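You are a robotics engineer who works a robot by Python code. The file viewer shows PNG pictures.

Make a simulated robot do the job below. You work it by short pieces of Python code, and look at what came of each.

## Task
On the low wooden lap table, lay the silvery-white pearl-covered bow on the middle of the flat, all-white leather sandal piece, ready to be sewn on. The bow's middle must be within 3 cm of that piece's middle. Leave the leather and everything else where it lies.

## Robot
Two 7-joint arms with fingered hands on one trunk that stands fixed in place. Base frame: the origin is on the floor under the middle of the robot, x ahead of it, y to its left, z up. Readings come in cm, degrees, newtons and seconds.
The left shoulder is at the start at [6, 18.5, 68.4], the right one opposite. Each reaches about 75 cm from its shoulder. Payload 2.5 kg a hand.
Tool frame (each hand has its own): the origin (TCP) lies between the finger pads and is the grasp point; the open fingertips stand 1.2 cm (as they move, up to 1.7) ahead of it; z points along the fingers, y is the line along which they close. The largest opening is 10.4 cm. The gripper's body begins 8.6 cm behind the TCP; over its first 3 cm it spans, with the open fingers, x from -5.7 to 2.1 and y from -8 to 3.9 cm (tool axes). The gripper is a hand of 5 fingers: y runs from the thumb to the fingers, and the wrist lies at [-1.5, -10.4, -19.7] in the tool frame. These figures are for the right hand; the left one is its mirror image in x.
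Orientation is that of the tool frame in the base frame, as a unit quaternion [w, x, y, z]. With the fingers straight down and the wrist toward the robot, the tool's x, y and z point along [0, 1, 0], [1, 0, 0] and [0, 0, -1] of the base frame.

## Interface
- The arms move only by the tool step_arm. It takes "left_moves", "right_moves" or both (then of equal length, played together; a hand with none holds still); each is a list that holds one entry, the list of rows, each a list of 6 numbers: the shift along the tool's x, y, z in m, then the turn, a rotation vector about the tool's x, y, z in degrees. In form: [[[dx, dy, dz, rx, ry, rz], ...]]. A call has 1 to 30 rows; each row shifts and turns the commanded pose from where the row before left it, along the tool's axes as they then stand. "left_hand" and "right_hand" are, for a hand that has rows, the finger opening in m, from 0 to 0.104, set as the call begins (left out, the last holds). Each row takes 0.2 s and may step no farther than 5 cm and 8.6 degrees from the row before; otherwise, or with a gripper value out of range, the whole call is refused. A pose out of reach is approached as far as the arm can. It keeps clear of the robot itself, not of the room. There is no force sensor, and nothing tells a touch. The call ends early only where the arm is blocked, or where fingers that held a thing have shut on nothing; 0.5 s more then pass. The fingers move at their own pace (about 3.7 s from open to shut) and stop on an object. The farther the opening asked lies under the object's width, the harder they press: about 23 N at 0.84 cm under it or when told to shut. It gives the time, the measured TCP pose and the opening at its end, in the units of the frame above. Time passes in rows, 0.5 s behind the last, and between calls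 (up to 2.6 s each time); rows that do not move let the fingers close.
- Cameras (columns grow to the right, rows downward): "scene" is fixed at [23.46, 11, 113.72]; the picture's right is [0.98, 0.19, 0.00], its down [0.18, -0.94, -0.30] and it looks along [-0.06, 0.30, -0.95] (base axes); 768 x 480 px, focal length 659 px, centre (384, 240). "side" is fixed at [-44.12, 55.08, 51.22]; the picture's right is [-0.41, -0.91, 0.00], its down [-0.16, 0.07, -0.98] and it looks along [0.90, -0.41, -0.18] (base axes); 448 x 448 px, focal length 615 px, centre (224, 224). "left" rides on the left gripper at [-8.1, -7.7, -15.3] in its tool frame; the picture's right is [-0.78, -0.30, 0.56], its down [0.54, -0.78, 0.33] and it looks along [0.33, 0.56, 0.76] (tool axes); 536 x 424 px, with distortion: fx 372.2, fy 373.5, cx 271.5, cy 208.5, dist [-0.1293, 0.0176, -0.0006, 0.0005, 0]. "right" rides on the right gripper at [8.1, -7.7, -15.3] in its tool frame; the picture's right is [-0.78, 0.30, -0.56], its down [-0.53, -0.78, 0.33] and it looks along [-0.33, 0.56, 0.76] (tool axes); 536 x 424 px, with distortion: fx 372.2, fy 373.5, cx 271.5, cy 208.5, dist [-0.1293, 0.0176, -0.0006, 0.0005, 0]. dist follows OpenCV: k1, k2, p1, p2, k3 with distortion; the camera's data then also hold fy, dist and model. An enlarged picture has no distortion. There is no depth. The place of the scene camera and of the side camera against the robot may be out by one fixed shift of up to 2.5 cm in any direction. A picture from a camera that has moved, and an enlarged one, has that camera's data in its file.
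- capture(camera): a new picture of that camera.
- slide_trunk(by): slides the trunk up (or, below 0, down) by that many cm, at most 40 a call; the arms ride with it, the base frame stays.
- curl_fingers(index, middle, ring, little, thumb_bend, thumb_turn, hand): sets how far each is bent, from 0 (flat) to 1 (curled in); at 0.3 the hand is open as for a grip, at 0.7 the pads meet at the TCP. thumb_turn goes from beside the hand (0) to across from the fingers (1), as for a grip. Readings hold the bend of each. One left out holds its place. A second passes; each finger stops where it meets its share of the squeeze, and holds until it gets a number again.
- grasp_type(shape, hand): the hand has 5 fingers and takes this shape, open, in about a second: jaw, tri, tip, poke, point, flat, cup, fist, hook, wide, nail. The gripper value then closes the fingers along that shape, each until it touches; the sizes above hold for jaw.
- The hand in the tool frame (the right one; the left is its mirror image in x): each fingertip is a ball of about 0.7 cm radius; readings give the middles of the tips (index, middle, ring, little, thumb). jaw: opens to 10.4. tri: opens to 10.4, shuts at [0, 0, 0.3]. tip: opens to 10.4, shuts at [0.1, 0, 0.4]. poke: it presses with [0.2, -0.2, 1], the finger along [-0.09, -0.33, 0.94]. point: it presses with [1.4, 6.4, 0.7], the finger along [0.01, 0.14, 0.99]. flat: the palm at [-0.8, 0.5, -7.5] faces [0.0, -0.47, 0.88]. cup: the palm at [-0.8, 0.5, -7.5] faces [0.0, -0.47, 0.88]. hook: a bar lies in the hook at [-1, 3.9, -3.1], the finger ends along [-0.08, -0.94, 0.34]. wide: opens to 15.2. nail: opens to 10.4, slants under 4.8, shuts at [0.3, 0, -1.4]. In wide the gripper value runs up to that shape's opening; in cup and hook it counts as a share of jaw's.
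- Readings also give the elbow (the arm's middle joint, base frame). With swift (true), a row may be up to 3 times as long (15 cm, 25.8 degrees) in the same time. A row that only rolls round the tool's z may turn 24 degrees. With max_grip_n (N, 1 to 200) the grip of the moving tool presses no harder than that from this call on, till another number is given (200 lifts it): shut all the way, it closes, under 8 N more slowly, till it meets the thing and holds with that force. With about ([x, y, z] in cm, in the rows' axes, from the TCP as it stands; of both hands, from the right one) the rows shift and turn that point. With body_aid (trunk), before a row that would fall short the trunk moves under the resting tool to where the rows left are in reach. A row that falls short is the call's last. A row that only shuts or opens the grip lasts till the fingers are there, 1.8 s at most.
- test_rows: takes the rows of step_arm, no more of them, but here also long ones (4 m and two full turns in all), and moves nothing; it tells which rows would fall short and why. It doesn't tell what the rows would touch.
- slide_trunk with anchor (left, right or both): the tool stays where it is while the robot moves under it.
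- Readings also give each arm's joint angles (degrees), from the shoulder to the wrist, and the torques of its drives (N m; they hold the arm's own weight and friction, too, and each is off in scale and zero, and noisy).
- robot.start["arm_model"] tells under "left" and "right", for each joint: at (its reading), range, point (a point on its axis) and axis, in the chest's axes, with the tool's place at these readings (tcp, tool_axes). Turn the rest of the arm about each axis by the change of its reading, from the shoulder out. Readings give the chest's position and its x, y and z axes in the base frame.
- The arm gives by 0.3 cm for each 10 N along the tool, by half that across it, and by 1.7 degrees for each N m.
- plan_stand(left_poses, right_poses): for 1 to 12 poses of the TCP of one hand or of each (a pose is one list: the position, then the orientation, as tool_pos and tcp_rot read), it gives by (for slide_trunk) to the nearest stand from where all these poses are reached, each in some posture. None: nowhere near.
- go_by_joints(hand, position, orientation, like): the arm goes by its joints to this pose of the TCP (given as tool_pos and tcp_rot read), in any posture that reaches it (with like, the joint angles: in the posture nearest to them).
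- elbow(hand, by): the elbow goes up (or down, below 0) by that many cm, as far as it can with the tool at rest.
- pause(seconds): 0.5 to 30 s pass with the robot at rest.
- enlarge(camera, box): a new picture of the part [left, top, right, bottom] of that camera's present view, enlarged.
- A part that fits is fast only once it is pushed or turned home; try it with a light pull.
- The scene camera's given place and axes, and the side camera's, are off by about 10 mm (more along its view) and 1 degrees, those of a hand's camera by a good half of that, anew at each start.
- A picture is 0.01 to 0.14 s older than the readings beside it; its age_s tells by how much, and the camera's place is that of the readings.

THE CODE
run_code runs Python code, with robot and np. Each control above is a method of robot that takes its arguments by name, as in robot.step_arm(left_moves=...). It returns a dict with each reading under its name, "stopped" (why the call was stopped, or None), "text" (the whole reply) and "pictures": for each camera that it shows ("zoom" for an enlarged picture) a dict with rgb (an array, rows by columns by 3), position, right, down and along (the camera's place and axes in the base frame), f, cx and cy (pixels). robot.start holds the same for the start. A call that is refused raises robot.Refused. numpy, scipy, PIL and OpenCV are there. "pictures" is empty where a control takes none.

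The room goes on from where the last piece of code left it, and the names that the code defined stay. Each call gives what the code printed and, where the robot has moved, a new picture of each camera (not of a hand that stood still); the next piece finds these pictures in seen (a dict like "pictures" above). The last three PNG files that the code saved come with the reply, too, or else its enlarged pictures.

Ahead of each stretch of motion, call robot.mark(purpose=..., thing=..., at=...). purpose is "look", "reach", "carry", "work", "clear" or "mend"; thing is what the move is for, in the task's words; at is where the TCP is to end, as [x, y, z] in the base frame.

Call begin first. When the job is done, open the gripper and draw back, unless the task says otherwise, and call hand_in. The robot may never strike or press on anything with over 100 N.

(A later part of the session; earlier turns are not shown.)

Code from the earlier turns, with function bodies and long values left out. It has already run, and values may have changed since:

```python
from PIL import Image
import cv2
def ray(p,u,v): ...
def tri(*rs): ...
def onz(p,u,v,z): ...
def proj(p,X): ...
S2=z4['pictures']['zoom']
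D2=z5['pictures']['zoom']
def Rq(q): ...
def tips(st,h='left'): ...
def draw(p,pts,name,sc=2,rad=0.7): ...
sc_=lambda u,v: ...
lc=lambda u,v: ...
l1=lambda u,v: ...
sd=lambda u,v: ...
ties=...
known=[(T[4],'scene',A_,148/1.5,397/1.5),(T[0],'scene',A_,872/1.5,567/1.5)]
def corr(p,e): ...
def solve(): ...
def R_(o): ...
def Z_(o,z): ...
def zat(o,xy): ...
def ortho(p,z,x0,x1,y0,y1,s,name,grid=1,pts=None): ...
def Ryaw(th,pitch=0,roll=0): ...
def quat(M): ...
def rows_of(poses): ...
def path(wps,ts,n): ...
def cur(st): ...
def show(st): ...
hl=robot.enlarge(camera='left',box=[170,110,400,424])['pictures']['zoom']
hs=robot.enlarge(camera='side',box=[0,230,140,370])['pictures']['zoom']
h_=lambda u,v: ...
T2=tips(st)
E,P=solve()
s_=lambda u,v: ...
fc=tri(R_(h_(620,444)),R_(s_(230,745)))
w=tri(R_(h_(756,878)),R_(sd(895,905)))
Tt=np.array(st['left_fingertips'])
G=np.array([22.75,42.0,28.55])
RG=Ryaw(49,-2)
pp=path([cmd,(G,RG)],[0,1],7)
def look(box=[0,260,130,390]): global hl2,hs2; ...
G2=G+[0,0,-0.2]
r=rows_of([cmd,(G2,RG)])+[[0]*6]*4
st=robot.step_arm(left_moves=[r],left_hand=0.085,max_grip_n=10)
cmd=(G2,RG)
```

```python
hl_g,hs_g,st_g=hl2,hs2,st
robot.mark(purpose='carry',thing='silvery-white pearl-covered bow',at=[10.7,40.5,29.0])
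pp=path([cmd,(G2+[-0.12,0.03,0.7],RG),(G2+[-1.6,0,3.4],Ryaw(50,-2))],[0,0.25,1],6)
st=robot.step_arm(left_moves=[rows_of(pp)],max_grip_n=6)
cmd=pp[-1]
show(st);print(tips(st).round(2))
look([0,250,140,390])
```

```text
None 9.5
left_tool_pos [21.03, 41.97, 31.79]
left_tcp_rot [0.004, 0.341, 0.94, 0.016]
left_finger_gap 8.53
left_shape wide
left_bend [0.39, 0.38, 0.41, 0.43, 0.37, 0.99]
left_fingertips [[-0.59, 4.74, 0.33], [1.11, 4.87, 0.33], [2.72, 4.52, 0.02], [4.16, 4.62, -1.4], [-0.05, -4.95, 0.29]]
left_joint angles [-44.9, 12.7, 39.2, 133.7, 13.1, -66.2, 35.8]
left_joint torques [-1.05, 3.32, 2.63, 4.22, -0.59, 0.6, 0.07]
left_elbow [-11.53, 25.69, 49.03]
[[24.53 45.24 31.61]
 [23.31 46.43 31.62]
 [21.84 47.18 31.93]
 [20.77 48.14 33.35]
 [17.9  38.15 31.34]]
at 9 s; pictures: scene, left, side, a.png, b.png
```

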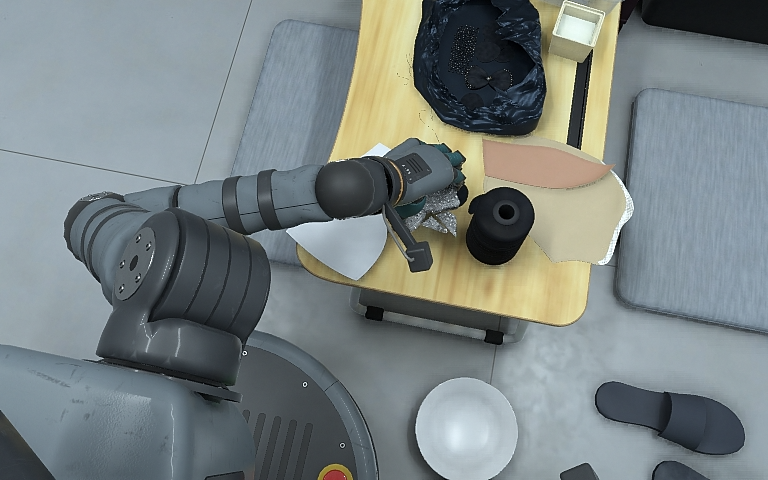

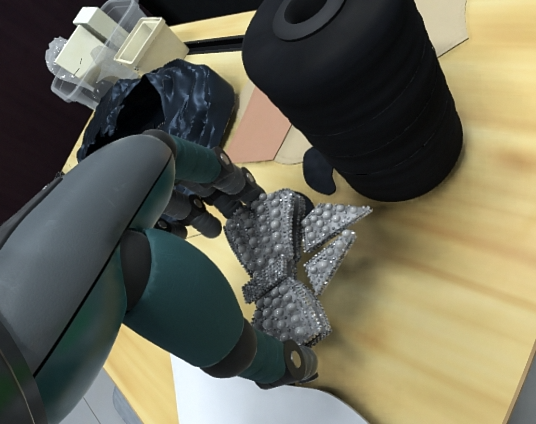

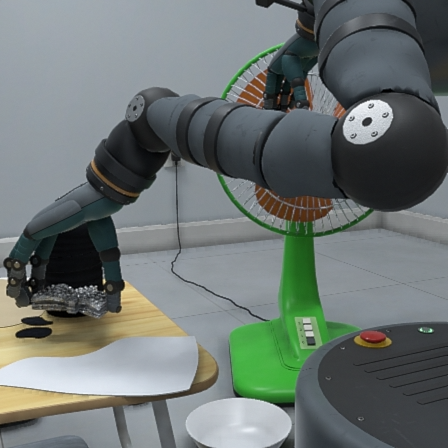

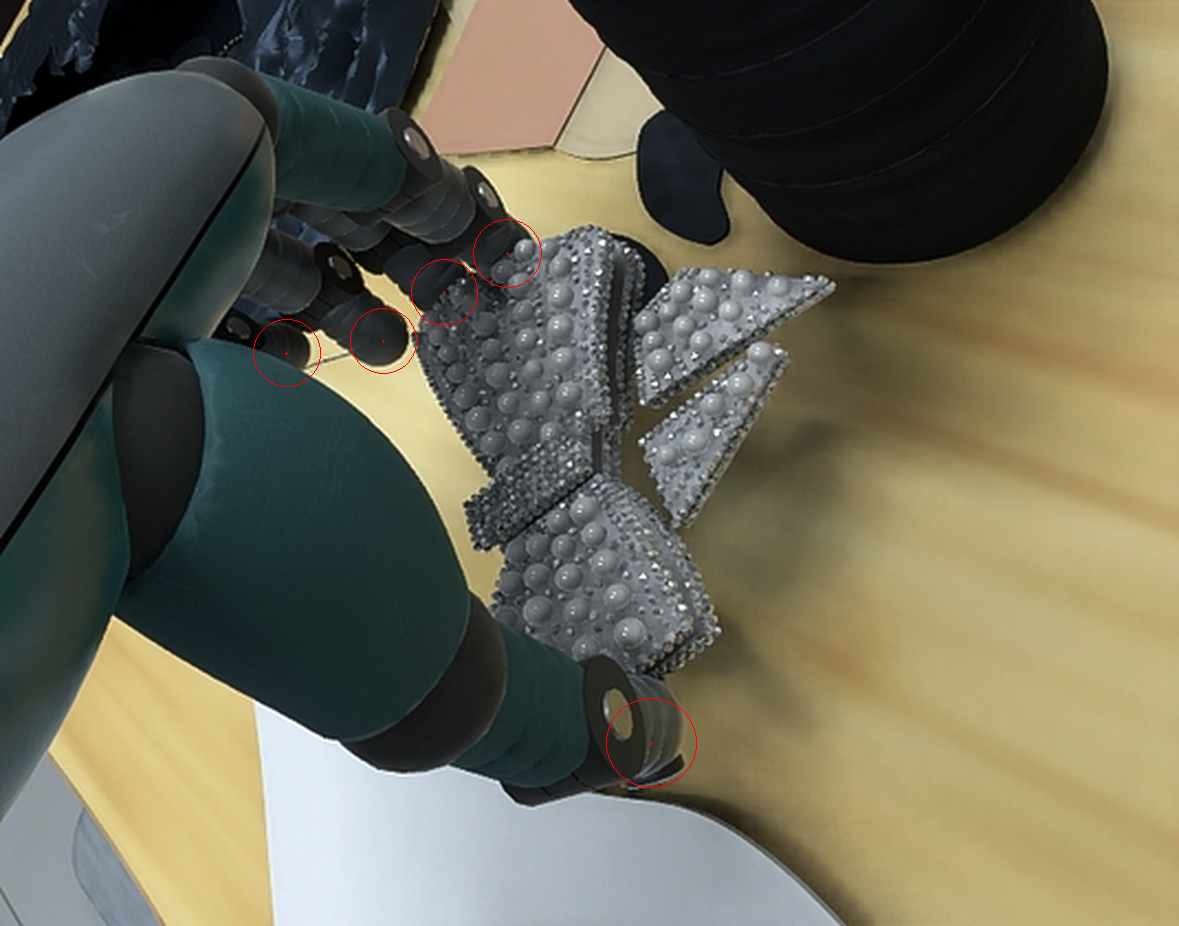

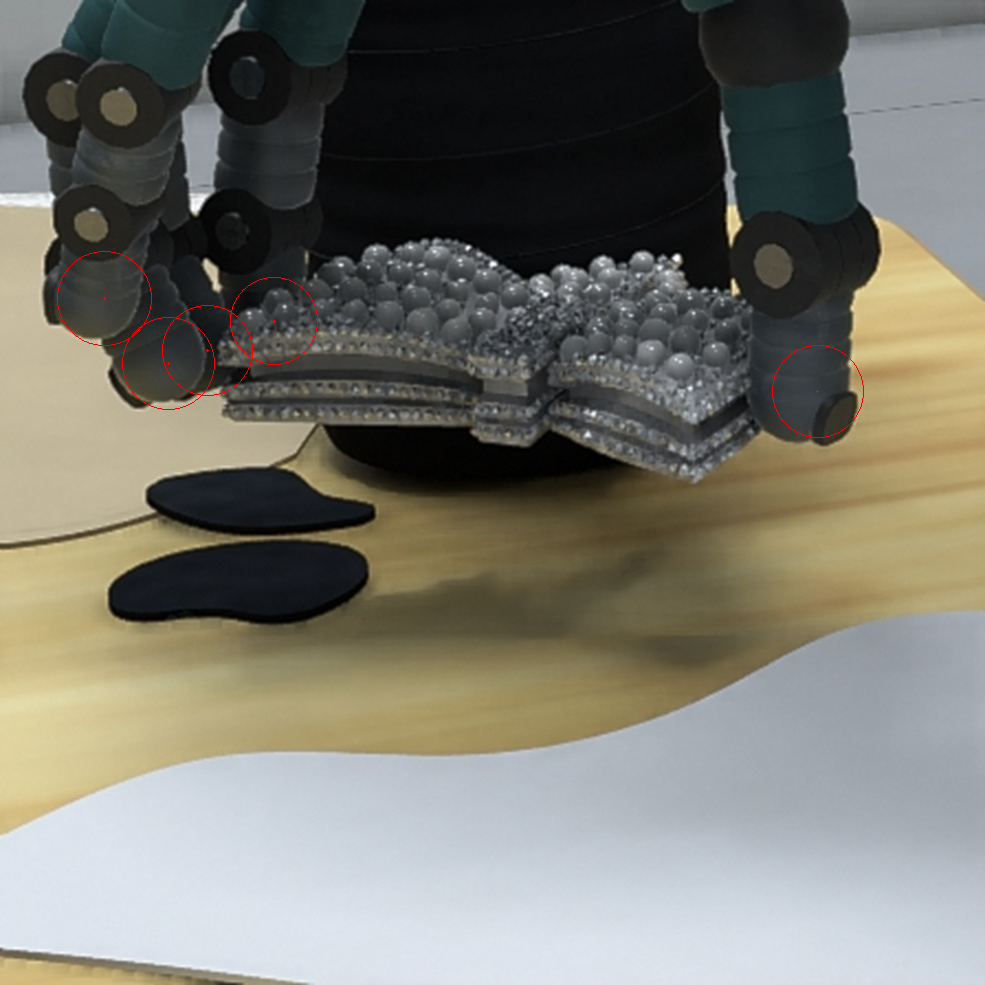

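```python
from scipy import ndimage as ni
def mask(p,seed):
    im=cv2.GaussianBlur(p['rgb'],(0,0),0.8).astype(int)
    m=(im[...,2]>135)&(im[...,2]>=im[...,0])&(im[...,0]>135)
    m=ni.binary_opening(m,iterations=2)
    l,_=ni.label(m);return ni.binary_fill_holes(l==l[seed[1],seed[0]])
Sn=robot.enlarge(camera='scene',box=[270,130,510,290])['pictures']['zoom']
mS=mask(S2,(230,300))|mask(Sn,(230,380));mD=mask(D2,(250,290))
Image.fromarray((S2['rgb']*(0.4+0.6*mS[...,None])).astype('uint8')).save('a.png')
mH=mask(hl_g,(100,380))
cs=max(cv2.findContours(mD.astype('uint8'),cv2.RETR_EXTERNAL,cv2.CHAIN_APPROX_NONE)[0],key=len)[::25,0]
zs=np.linspace(26.7,28.8,106)
for u,v in cs:
    if u<3:continue
    X=np.array([Z_(('side',D2,u+.5,v+.5),z) for z in zs]);o=[]
    for m,p,cn in((mS,S2,'scene'),(mH,hl_g,'left')):
        uv=proj(corr(p,E[cn]),X).astype(int)
        ok=(uv[:,0]>=0)&(uv[:,1]>=0)&(uv[:,0]<m.shape[1])&(uv[:,1]<m.shape[0]-3)
        ins=m[uv[ok,1],uv[ok,0]].astype(int);k=np.nonzero(np.diff(ins))[0]
        o.append(X[ok][k[0]] if len(k) else None)
    print(u,v,o)
ortho(corr(hl_g,E['left']),27.4,5,34,33,54,35,'b.png')
ortho(corr(hs,E['side']),27.35,20,32,40,50,50,'p0.png');ortho(corr(hs2,E['side']),27.35,20,32,40,50,50,'p1.png')
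Image.fromarray(np.hstack([np.array(Image.open(f)) for f in('p0.png','p1.png')])).save('c.png')
Image.open('a.png').save('a1.png');Image.open('b.png').save('b1.png');Image.open('c.png').save('c1.png')
```

```text
331 58 [None, None]
306 61 [None, None]
281 63 [None, None]
256 66 [None, None]
231 68 [None, None]
206 73 [None, None]
207 98 [None, None]
224 108 [None, None]
249 111 [None, None]
274 129 [None, None]
299 151 [None, None]
324 173 [None, None]
347 190 [None, None]
369 213 [array([14.57, 31.57, 28.54]), None]
367 226 [array([14.47, 31.74, 27.86]), None]
342 227 [array([15.23, 32.9 , 27.74]), None]
317 227 [array([15.82, 34.13, 27.74]), None]
292 226 [array([16.3 , 35.38, 27.84]), None]
267 227 [array([16.54, 36.71, 27.92]), None]
242 231 [array([16.5 , 38.11, 27.94]), None]
217 242 [array([15.87, 39.63, 27.8 ]), array([16.12, 39.57, 27.7 ])]
192 255 [array([13.49, 41.5 , 28.26]), array([15.45, 41.07, 27.48])]
167 263 [array([13.24, 42.81, 28.16]), array([15.09, 42.44, 27.42])]
142 267 [array([13.27, 44.03, 28.16]), array([15.11, 43.7 , 27.42])]
117 268 [array([13.48, 45.19, 28.24]), array([15.38, 44.89, 27.48])]
92 267 [array([13.73, 46.33, 28.4 ]), array([15.82, 46.04, 27.58])]
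67 267 [array([14.06, 47.45, 28.48]), array([16.11, 47.21, 27.68])]
42 273 [array([14.33, 48.6 , 28.28]), array([15.86, 48.45, 27.68])]
17 283 [array([14.54, 49.75, 27.9 ]), array([15.6 , 49.66, 27.48])]
6 321 [array([11.68, 50.56, 27.3 ]), array([11.82, 50.55, 27.24])]
31 324 [array([10.85, 49.56, 27.3 ]), array([11.03, 49.55, 27.22])]
56 327 [array([ 9.98, 48.58, 27.32]), array([10.11, 48.56, 27.26])]
81 330 [array([ 9.07, 47.61, 27.36]), None]
106 334 [array([ 8.25, 46.66, 27.32]), None]
131 336 [array([ 7.52, 45.69, 27.34]), None]
156 338 [array([ 6.79, 44.74, 27.36]), None]
181 340 [array([ 6.24, 43.76, 27.3 ]), None]
206 341 [array([ 5.66, 42.78, 27.3 ]), None]
231 341 [array([ 5.09, 41.81, 27.34]), None]
256 341 [array([ 4.66, 40.8 , 27.32]), None]
281 341 [array([ 4.18, 39.81, 27.32]), None]
306 340 [array([ 3.75, 38.8 , 27.34]), None]
331 338 [array([ 3.38, 37.76, 27.38]), None]
356 334 [array([ 2.96, 36.75, 27.54]), None]
379 324 [array([ 2.65, 35.77, 27.94]), None]
389 299 [array([ 4.59, 34.49, 28.1 ]), None]
395 274 [array([ 9.71, 32.09, 26.96]), None]
394 249 [array([11.65, 31.34, 27.48]), None]
404 243 [None, None]
422 247 [None, None]
435 224 [None, None]
447 209 [None, None]
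444 185 [None, None]
422 179 [None, None]
418 176 [None, None]
441 170 [None, None]
438 164 [None, None]
441 152 [None, None]
416 139 [None, None]
391 128 [None, None]
370 121 [None, None]
345 104 [None, None]
341 80 [None, None]
349 61 [None, None]
at 9 s; pictures: a1.png, b1.png, c1.png
```

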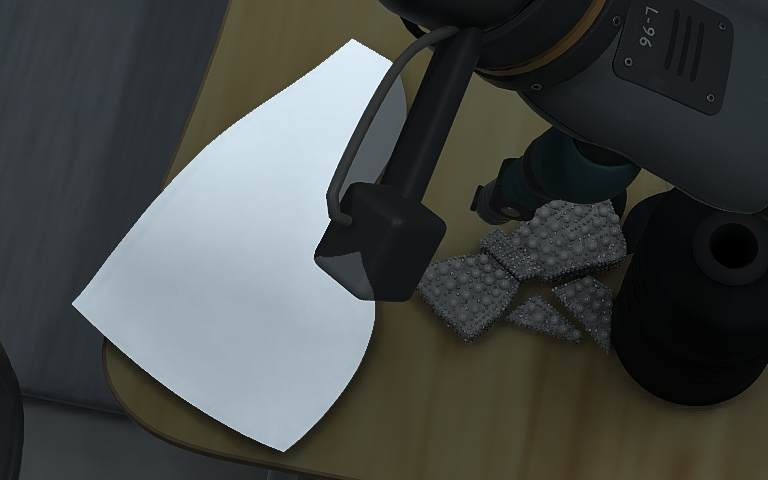

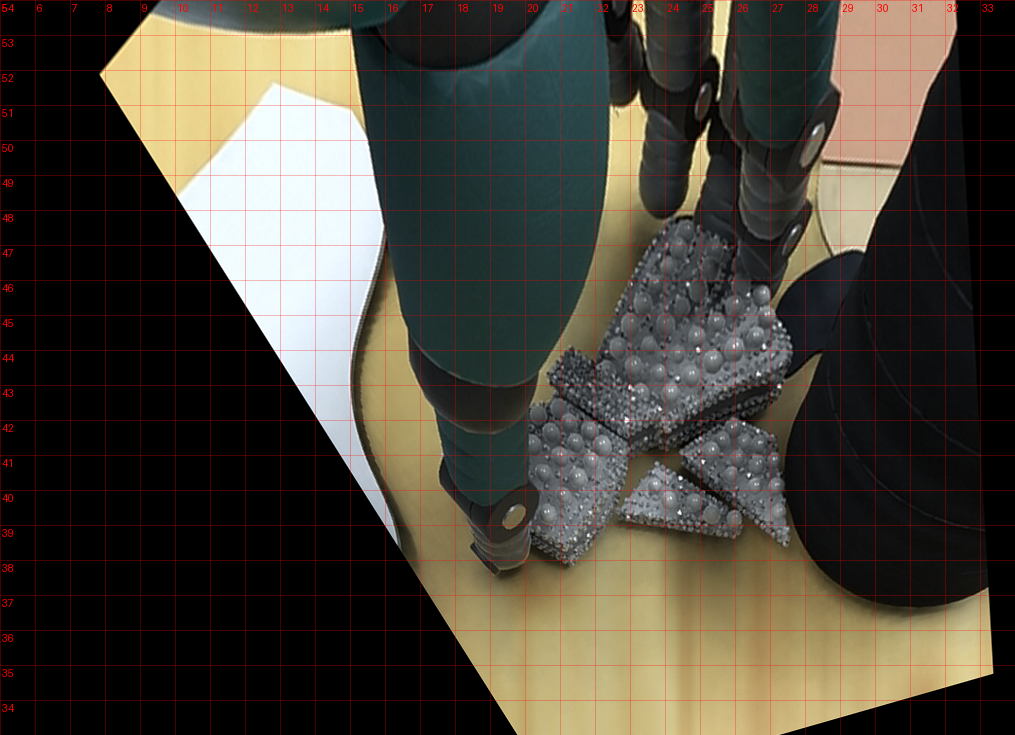

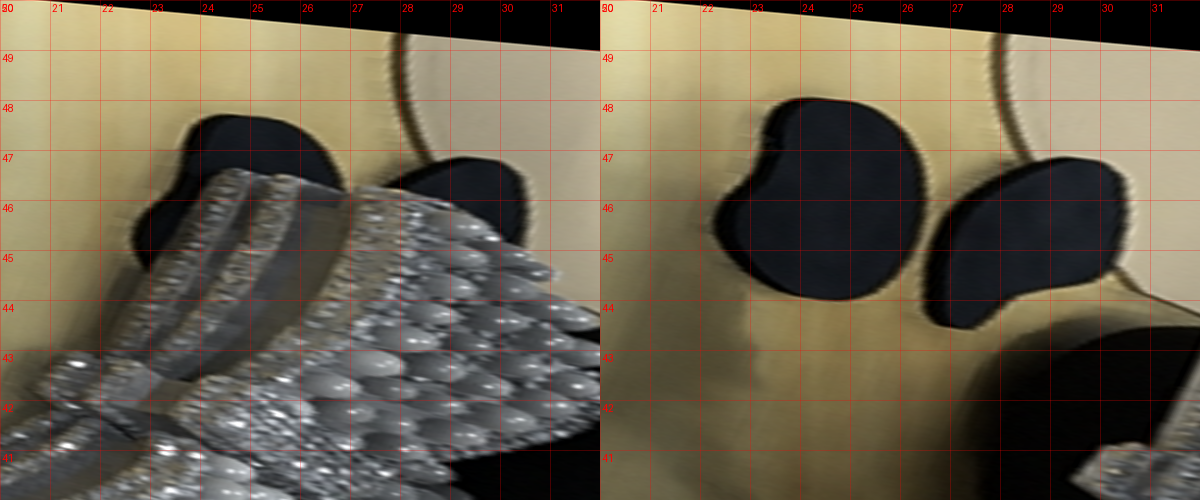

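```python
poly=np.array([(2.61,35.85),(3.75,38.8),(5.09,41.8),(6.8,44.74),(9.07,47.6),(12.75,51.6),(15,50.9),(15.6,49.66),(16.1,47.2),(15.38,44.9),(15.09,42.44),(15.45,41.07),(16.5,38.1),(16.54,36.7),(15.82,34.13),(13.71,30.78),(8,32.8)],np.float32)
M=cv2.moments(poly);LC=np.array([M['m10'],M['m01']])/M['m00'];print('centroid',LC,'bbox',(poly.min(0)+poly.max(0))/2,cv2.minAreaRect(poly))
PL=np.array([10.7,40.6,28.85]);RP=Ryaw(60,0,-3)
pp=path([cmd,(np.array([15.5,41.2,32.0]),Ryaw(56,-1,-1.5)),(np.array([11.1,40.65,30.6]),RP),(PL,RP)],[0,0.36,0.74,1],13)
rws=rows_of(pp)
t=robot.test_rows(left_moves=[rws])['text'];print(t)
if 'every row is in reach' in t:
    st=robot.step_arm(left_moves=[rws]);cmd=pp[-1]
    show(st);print(tips(st).round(2))
    look([30,270,200,440])
```

```text
centroid [10.75111536 40.32128739] bbox [ 9.575001 41.19    ] ((12.075483322143555, 41.59294891357422), (19.38115692138672, 12.92517375946045), 65.9312744140625)
every row is in reach
left fingertips at the last pose, as now bent (base frame): [[13.5, 44.4, 28.5], [12.1, 45.3, 28.4], [10.5, 45.8, 28.7], [9.2, 46.7, 30.0], [8.2, 36.3, 28.5]]
None 12.4
left_tool_pos [10.79, 40.56, 28.91]
left_tcp_rot [0.025, 0.258, 0.966, -0.007]
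left_finger_gap 8.21
left_shape wide
left_bend [0.38, 0.38, 0.42, 0.43, 0.39, 0.98]
left_fingertips [[-0.61, 4.88, 0.43], [1.11, 4.87, 0.33], [2.62, 4.38, -0.03], [4.16, 4.62, -1.4], [0.07, -5.07, 0.31]]
left_joint angles [-63.7, -0.8, 41.0, 132.8, 15.0, -46.4, 41.4]
left_joint torques [-4.49, 1.61, 2.81, 3.47, -0.46, 0.66, 0.05]
left_elbow [-17.57, 19.27, 55.11]
[[13.77 44.48 28.51]
 [12.27 45.33 28.52]
 [10.7  45.66 28.8 ]
 [ 9.43 46.67 30.09]
 [ 8.22 36.19 28.6 ]]
at 12 s; pictures: scene, left, side, a.png, b.png
```

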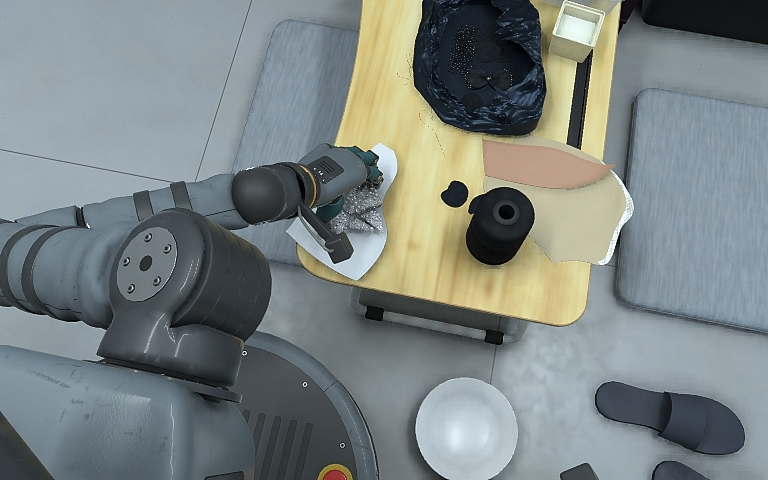

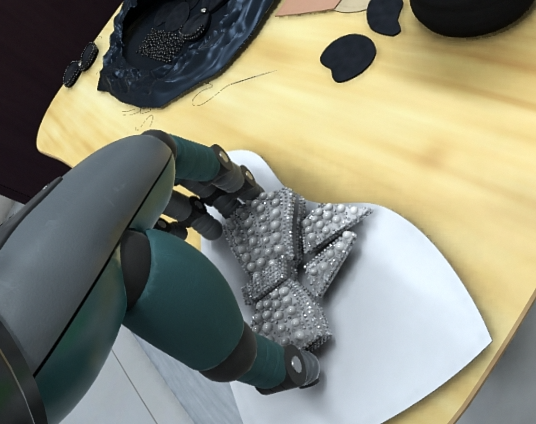

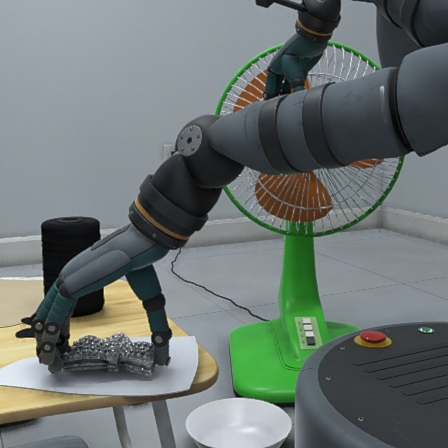

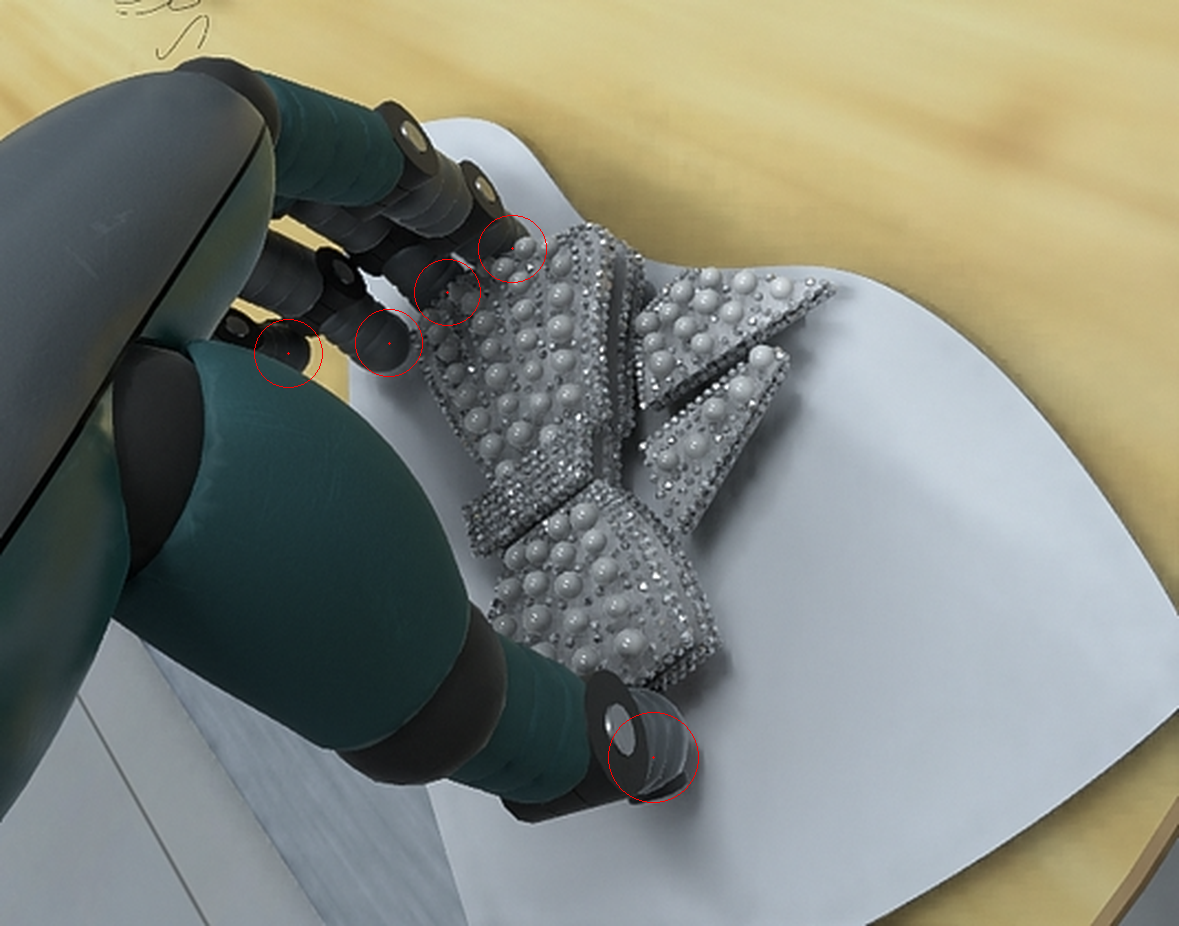

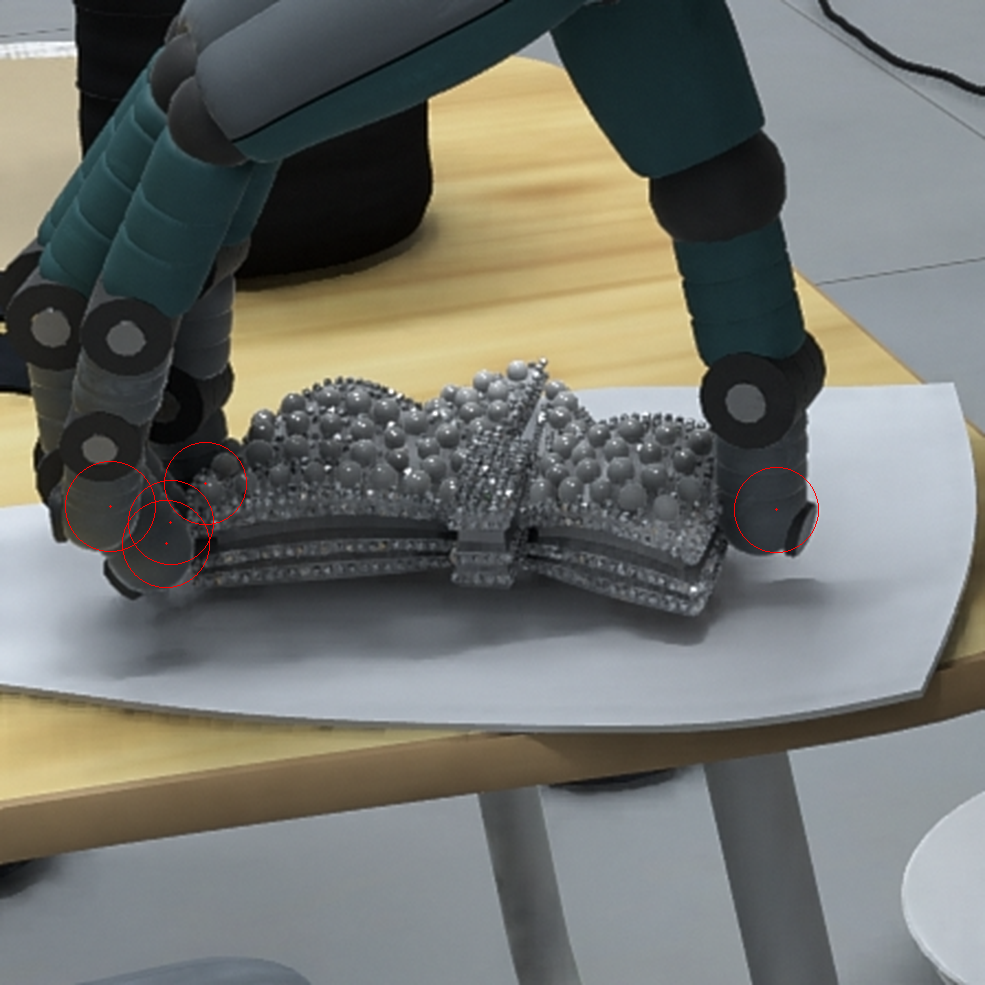

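```python
PL2=PL+[0,0,-0.28]
st=robot.step_arm(left_moves=[rows_of([cmd,(PL2,RP)])]);cmd=(PL2,RP)
END=np.array([20.,45.,44.])
robot.mark(purpose='clear',thing='silvery-white pearl-covered bow',at=END.tolist())
st=robot.step_arm(left_moves=[[[0]*6]],left_hand=0.114)
show(st);print(tips(st).round(2))
look([30,270,200,440])
ret=path([cmd,(PL2+[0.15,0.1,3.0],RP),(np.array([15,43,38.]),Ryaw(56)),(END,Ryaw(52))],[0,0.25,0.62,1],11)
print(robot.test_rows(left_moves=[rows_of(ret)])['text'])
```

```text
None 14.3
left_tool_pos [10.59, 40.64, 28.53]
left_tcp_rot [0.025, 0.258, 0.966, -0.007]
left_finger_gap 11.47
left_shape wide
left_bend [0.29, 0.28, 0.27, 0.23, 0.38, 0.97]
left_fingertips [[-0.63, 6.33, -0.01], [1.06, 6.41, 0.05], [2.71, 6.41, -0.27], [4.26, 6.13, -2.22], [-0.01, -6.4, -0.19]]
left_joint angles [-63.5, -1.1, 40.7, 132.5, 14.6, -46.1, 41.3]
left_joint torques [-4.21, 1.46, 2.94, 3.49, -0.4, 0.61, 0.01]
left_elbow [-17.51, 19.06, 55.06]
[[14.29 45.81 28.57]
 [12.87 46.72 28.42]
 [11.43 47.55 28.66]
 [ 9.86 48.13 30.52]
 [ 7.4  35.09 28.72]]
left hand would fall short: row 7 (row 7: joint 4 at its end (1 is at the shoulder); short by 0.9 cm and 0.0 degrees; another posture of the arm reaches the last pose; with body_aid the robot looks for a place from which the rows are in reach)
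left fingertips at the last pose, as now bent (base frame): [[24.2, 49.5, 44.0], [22.9, 50.7, 43.9], [21.7, 51.7, 44.3], [20.3, 52.5, 46.3], [15.9, 39.9, 44.1]]
at 14 s; pictures: scene, left, side, a.png, b.png
```

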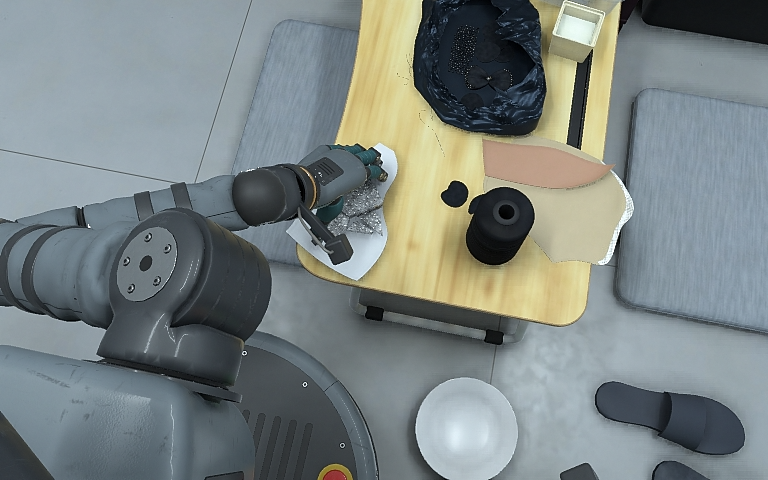

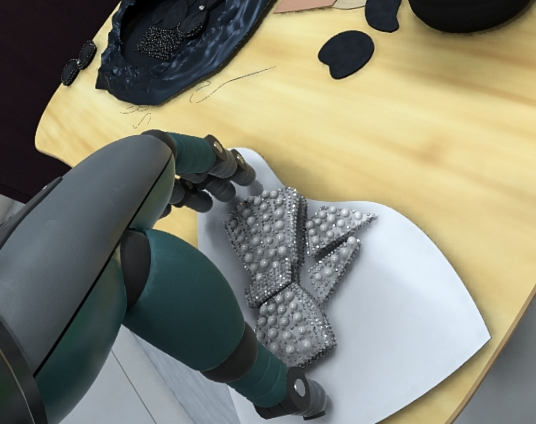

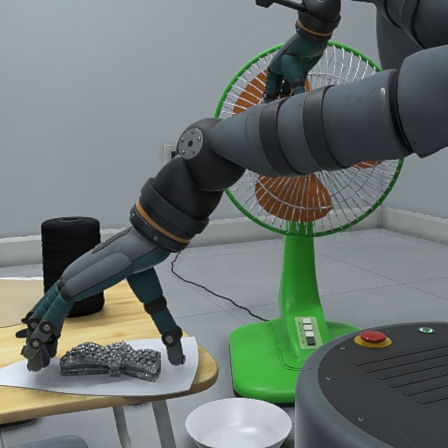

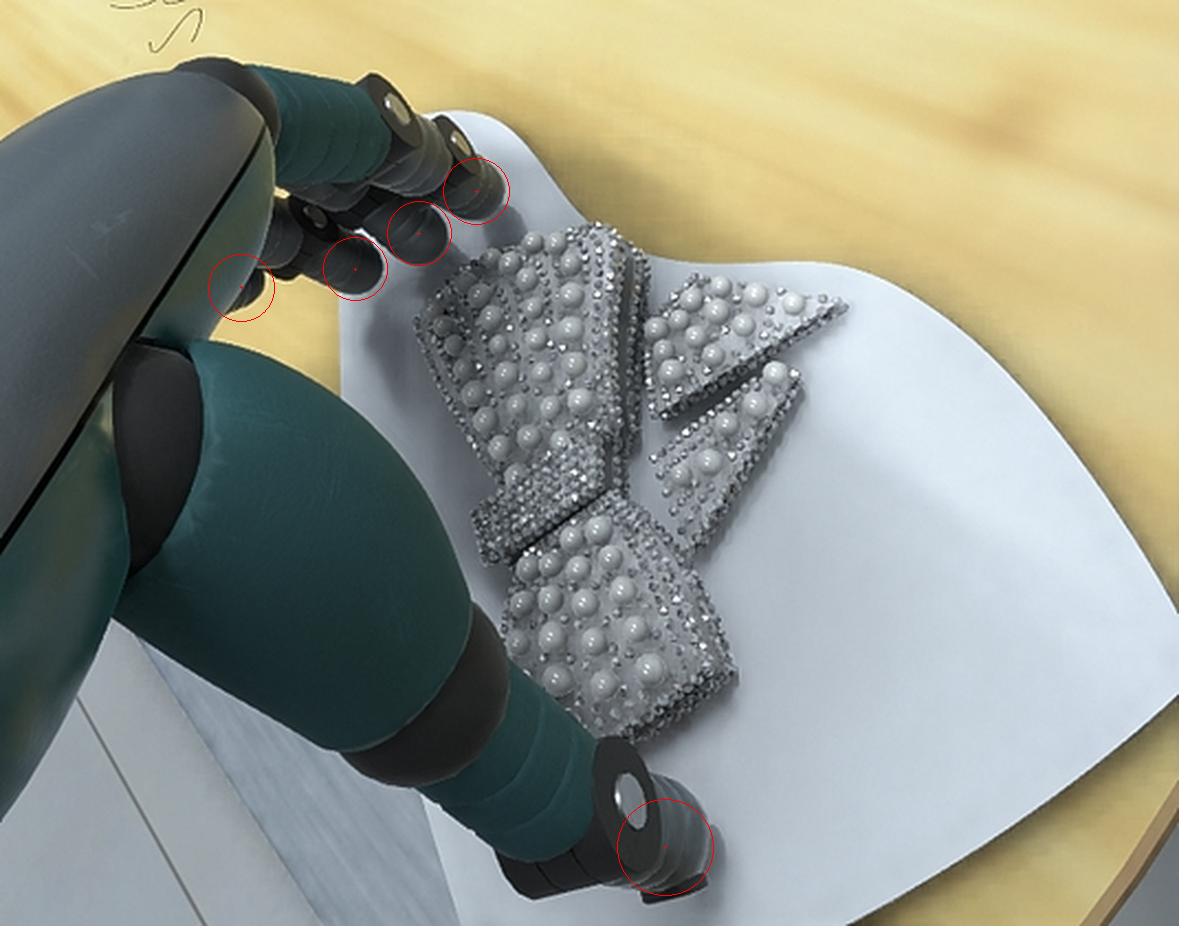

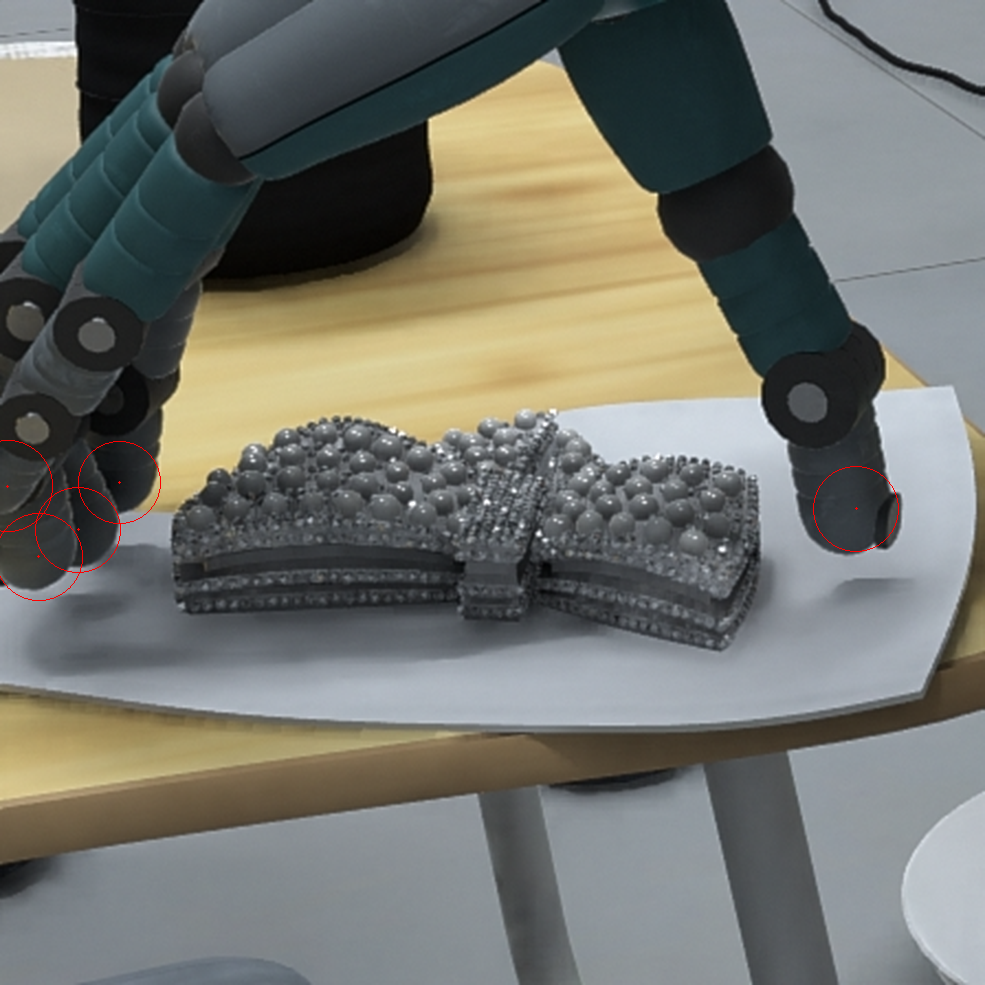

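```python
END=np.array([23.,46.,44.])
ret=path([cmd,(PL2+[0.3,0.1,2.8],RP),(np.array([16.5,43.5,37.]),Ryaw(56)),(END,Ryaw(50))],[0,0.24,0.62,1],12)
t=robot.test_rows(left_moves=[rows_of(ret)])['text'];print(t)
if 'every row is in reach' in t:
    robot.mark(purpose='clear',thing='silvery-white pearl-covered bow',at=END.tolist())
    st=robot.step_arm(left_moves=[rows_of(ret)]);cmd=ret[-1];show(st)
    Sf=robot.enlarge(camera='scene',box=[270,110,590,310])['pictures']['zoom']
    ortho(corr(Sf,E['scene']),28.0,0,42,27,56,28,'a.png',2,pts=[LC])
    Df=robot.enlarge(camera='side',box=[0,230,224,448])['pictures']['zoom']
    draw(corr(Df,E['side']),np.array([[*LC,28.8]]),'b.png',2,0.3)
kn=tri(R_(('left',hl2,497/2.2,560/2.2)),R_(('side',hs2,520/2.2,548/2.2)))
print('knot corner',kn)
pts=np.array([Z_(('left',hl2,u/2.2,v/2.2),z) for u,v,z in[(415,320,28.6),(600,225,28.7),(845,303,28.2),(700,675,28.6),(545,495,28.7)]]+[Z_(('side',hs2,722/2.2,585/2.2),28.55)])
print(pts);mid=pts[[0,1,3,5]].mean(0);print('bow middle',mid,np.linalg.norm(mid[:2]-LC))
```

```text
every row is in reach
left fingertips at the last pose, as now bent (base frame): [[27.4, 50.4, 44.0], [26.1, 51.6, 43.9], [24.9, 52.6, 44.3], [23.5, 53.5, 46.3], [18.7, 41.1, 44.1]]
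None 17.3
left_tool_pos [22.86, 46.0, 44.14]
left_tcp_rot [0.0, 0.343, 0.939, 0.0]
left_finger_gap 11.46
left_shape wide
left_bend [0.29, 0.28, 0.27, 0.23, 0.38, 0.97]
left_fingertips [[-0.63, 6.33, -0.01], [1.06, 6.41, 0.05], [2.71, 6.41, -0.27], [4.26, 6.13, -2.22], [-0.01, -6.4, -0.19]]
left_joint angles [-42.0, 34.6, 61.9, 137.8, 39.4, -91.3, 38.4]
left_joint torques [-0.9, 4.59, 3.56, 2.25, -0.63, 0.71, -0.01]
left_elbow [-7.23, 35.44, 51.91]
knot corner (array([ 8.76, 40.39, 28.5 ]), [0.01, 0.01])
[[11.32 45.23 28.6 ]
 [14.91 42.43 28.7 ]
 [15.81 37.58 28.2 ]
 [ 9.61 36.09 28.6 ]
 [10.25 40.15 28.7 ]
 [ 5.83 37.95 28.55]]
bow middle [10.4175 40.425  28.6125] 0.34936444525407295
at 17 s; pictures: scene, left, side, a.png, b.png
```

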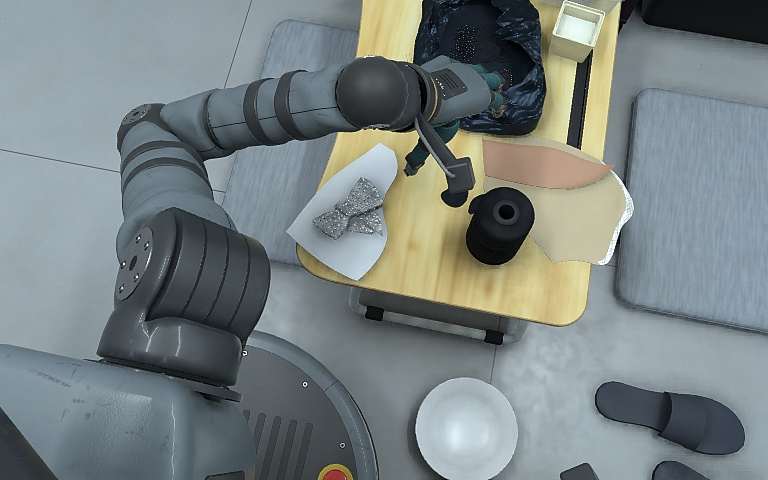

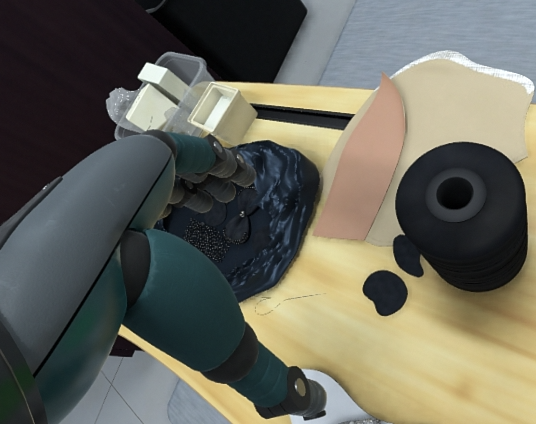

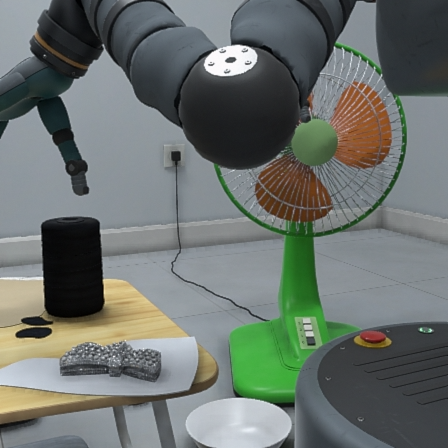

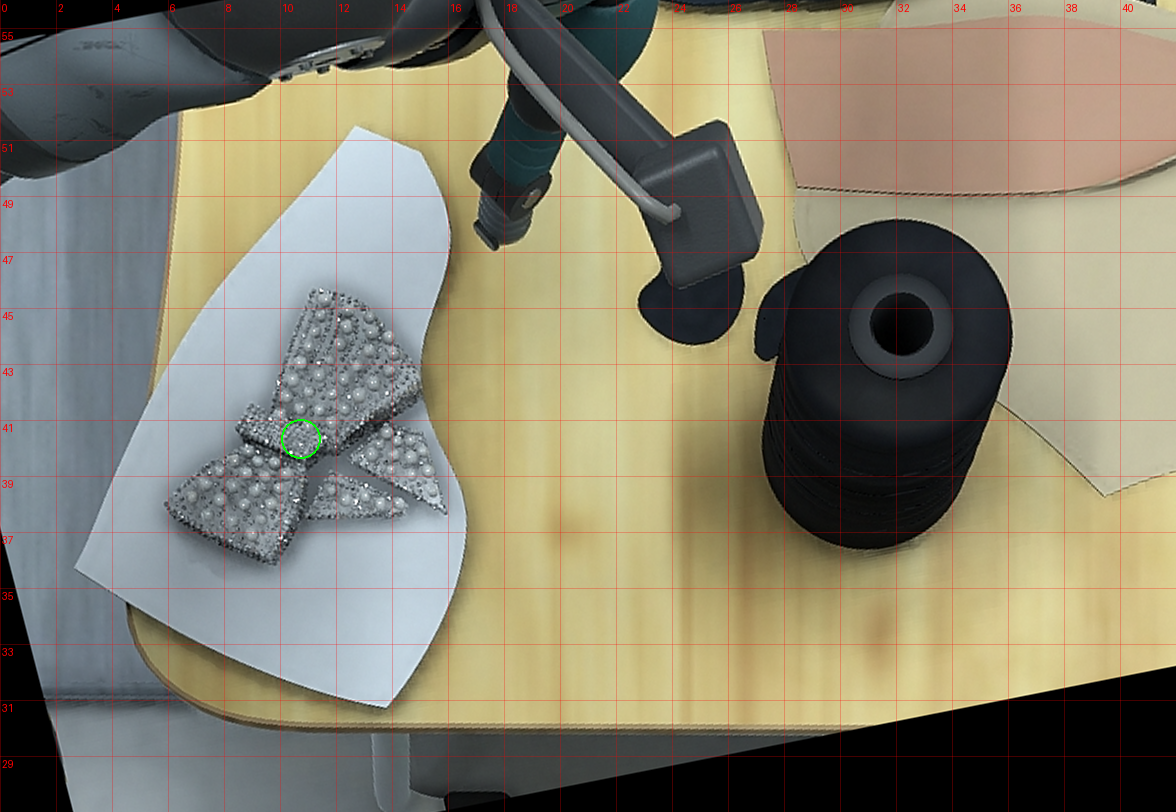

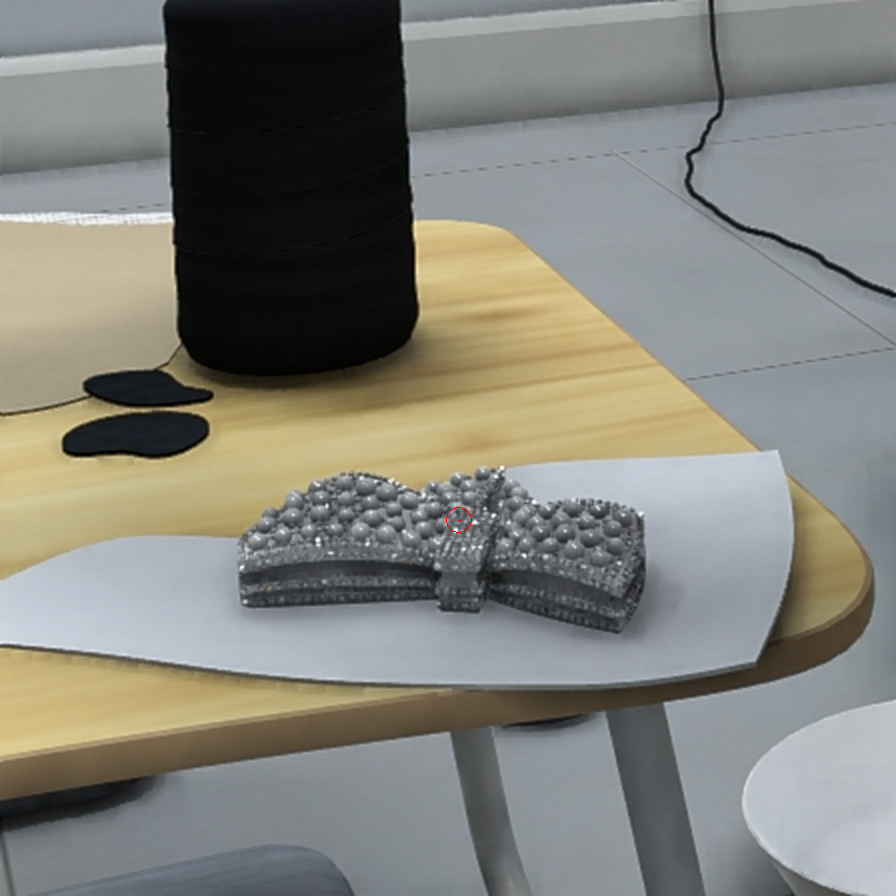

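Request:
hand_in()

```text
Handed in.
```

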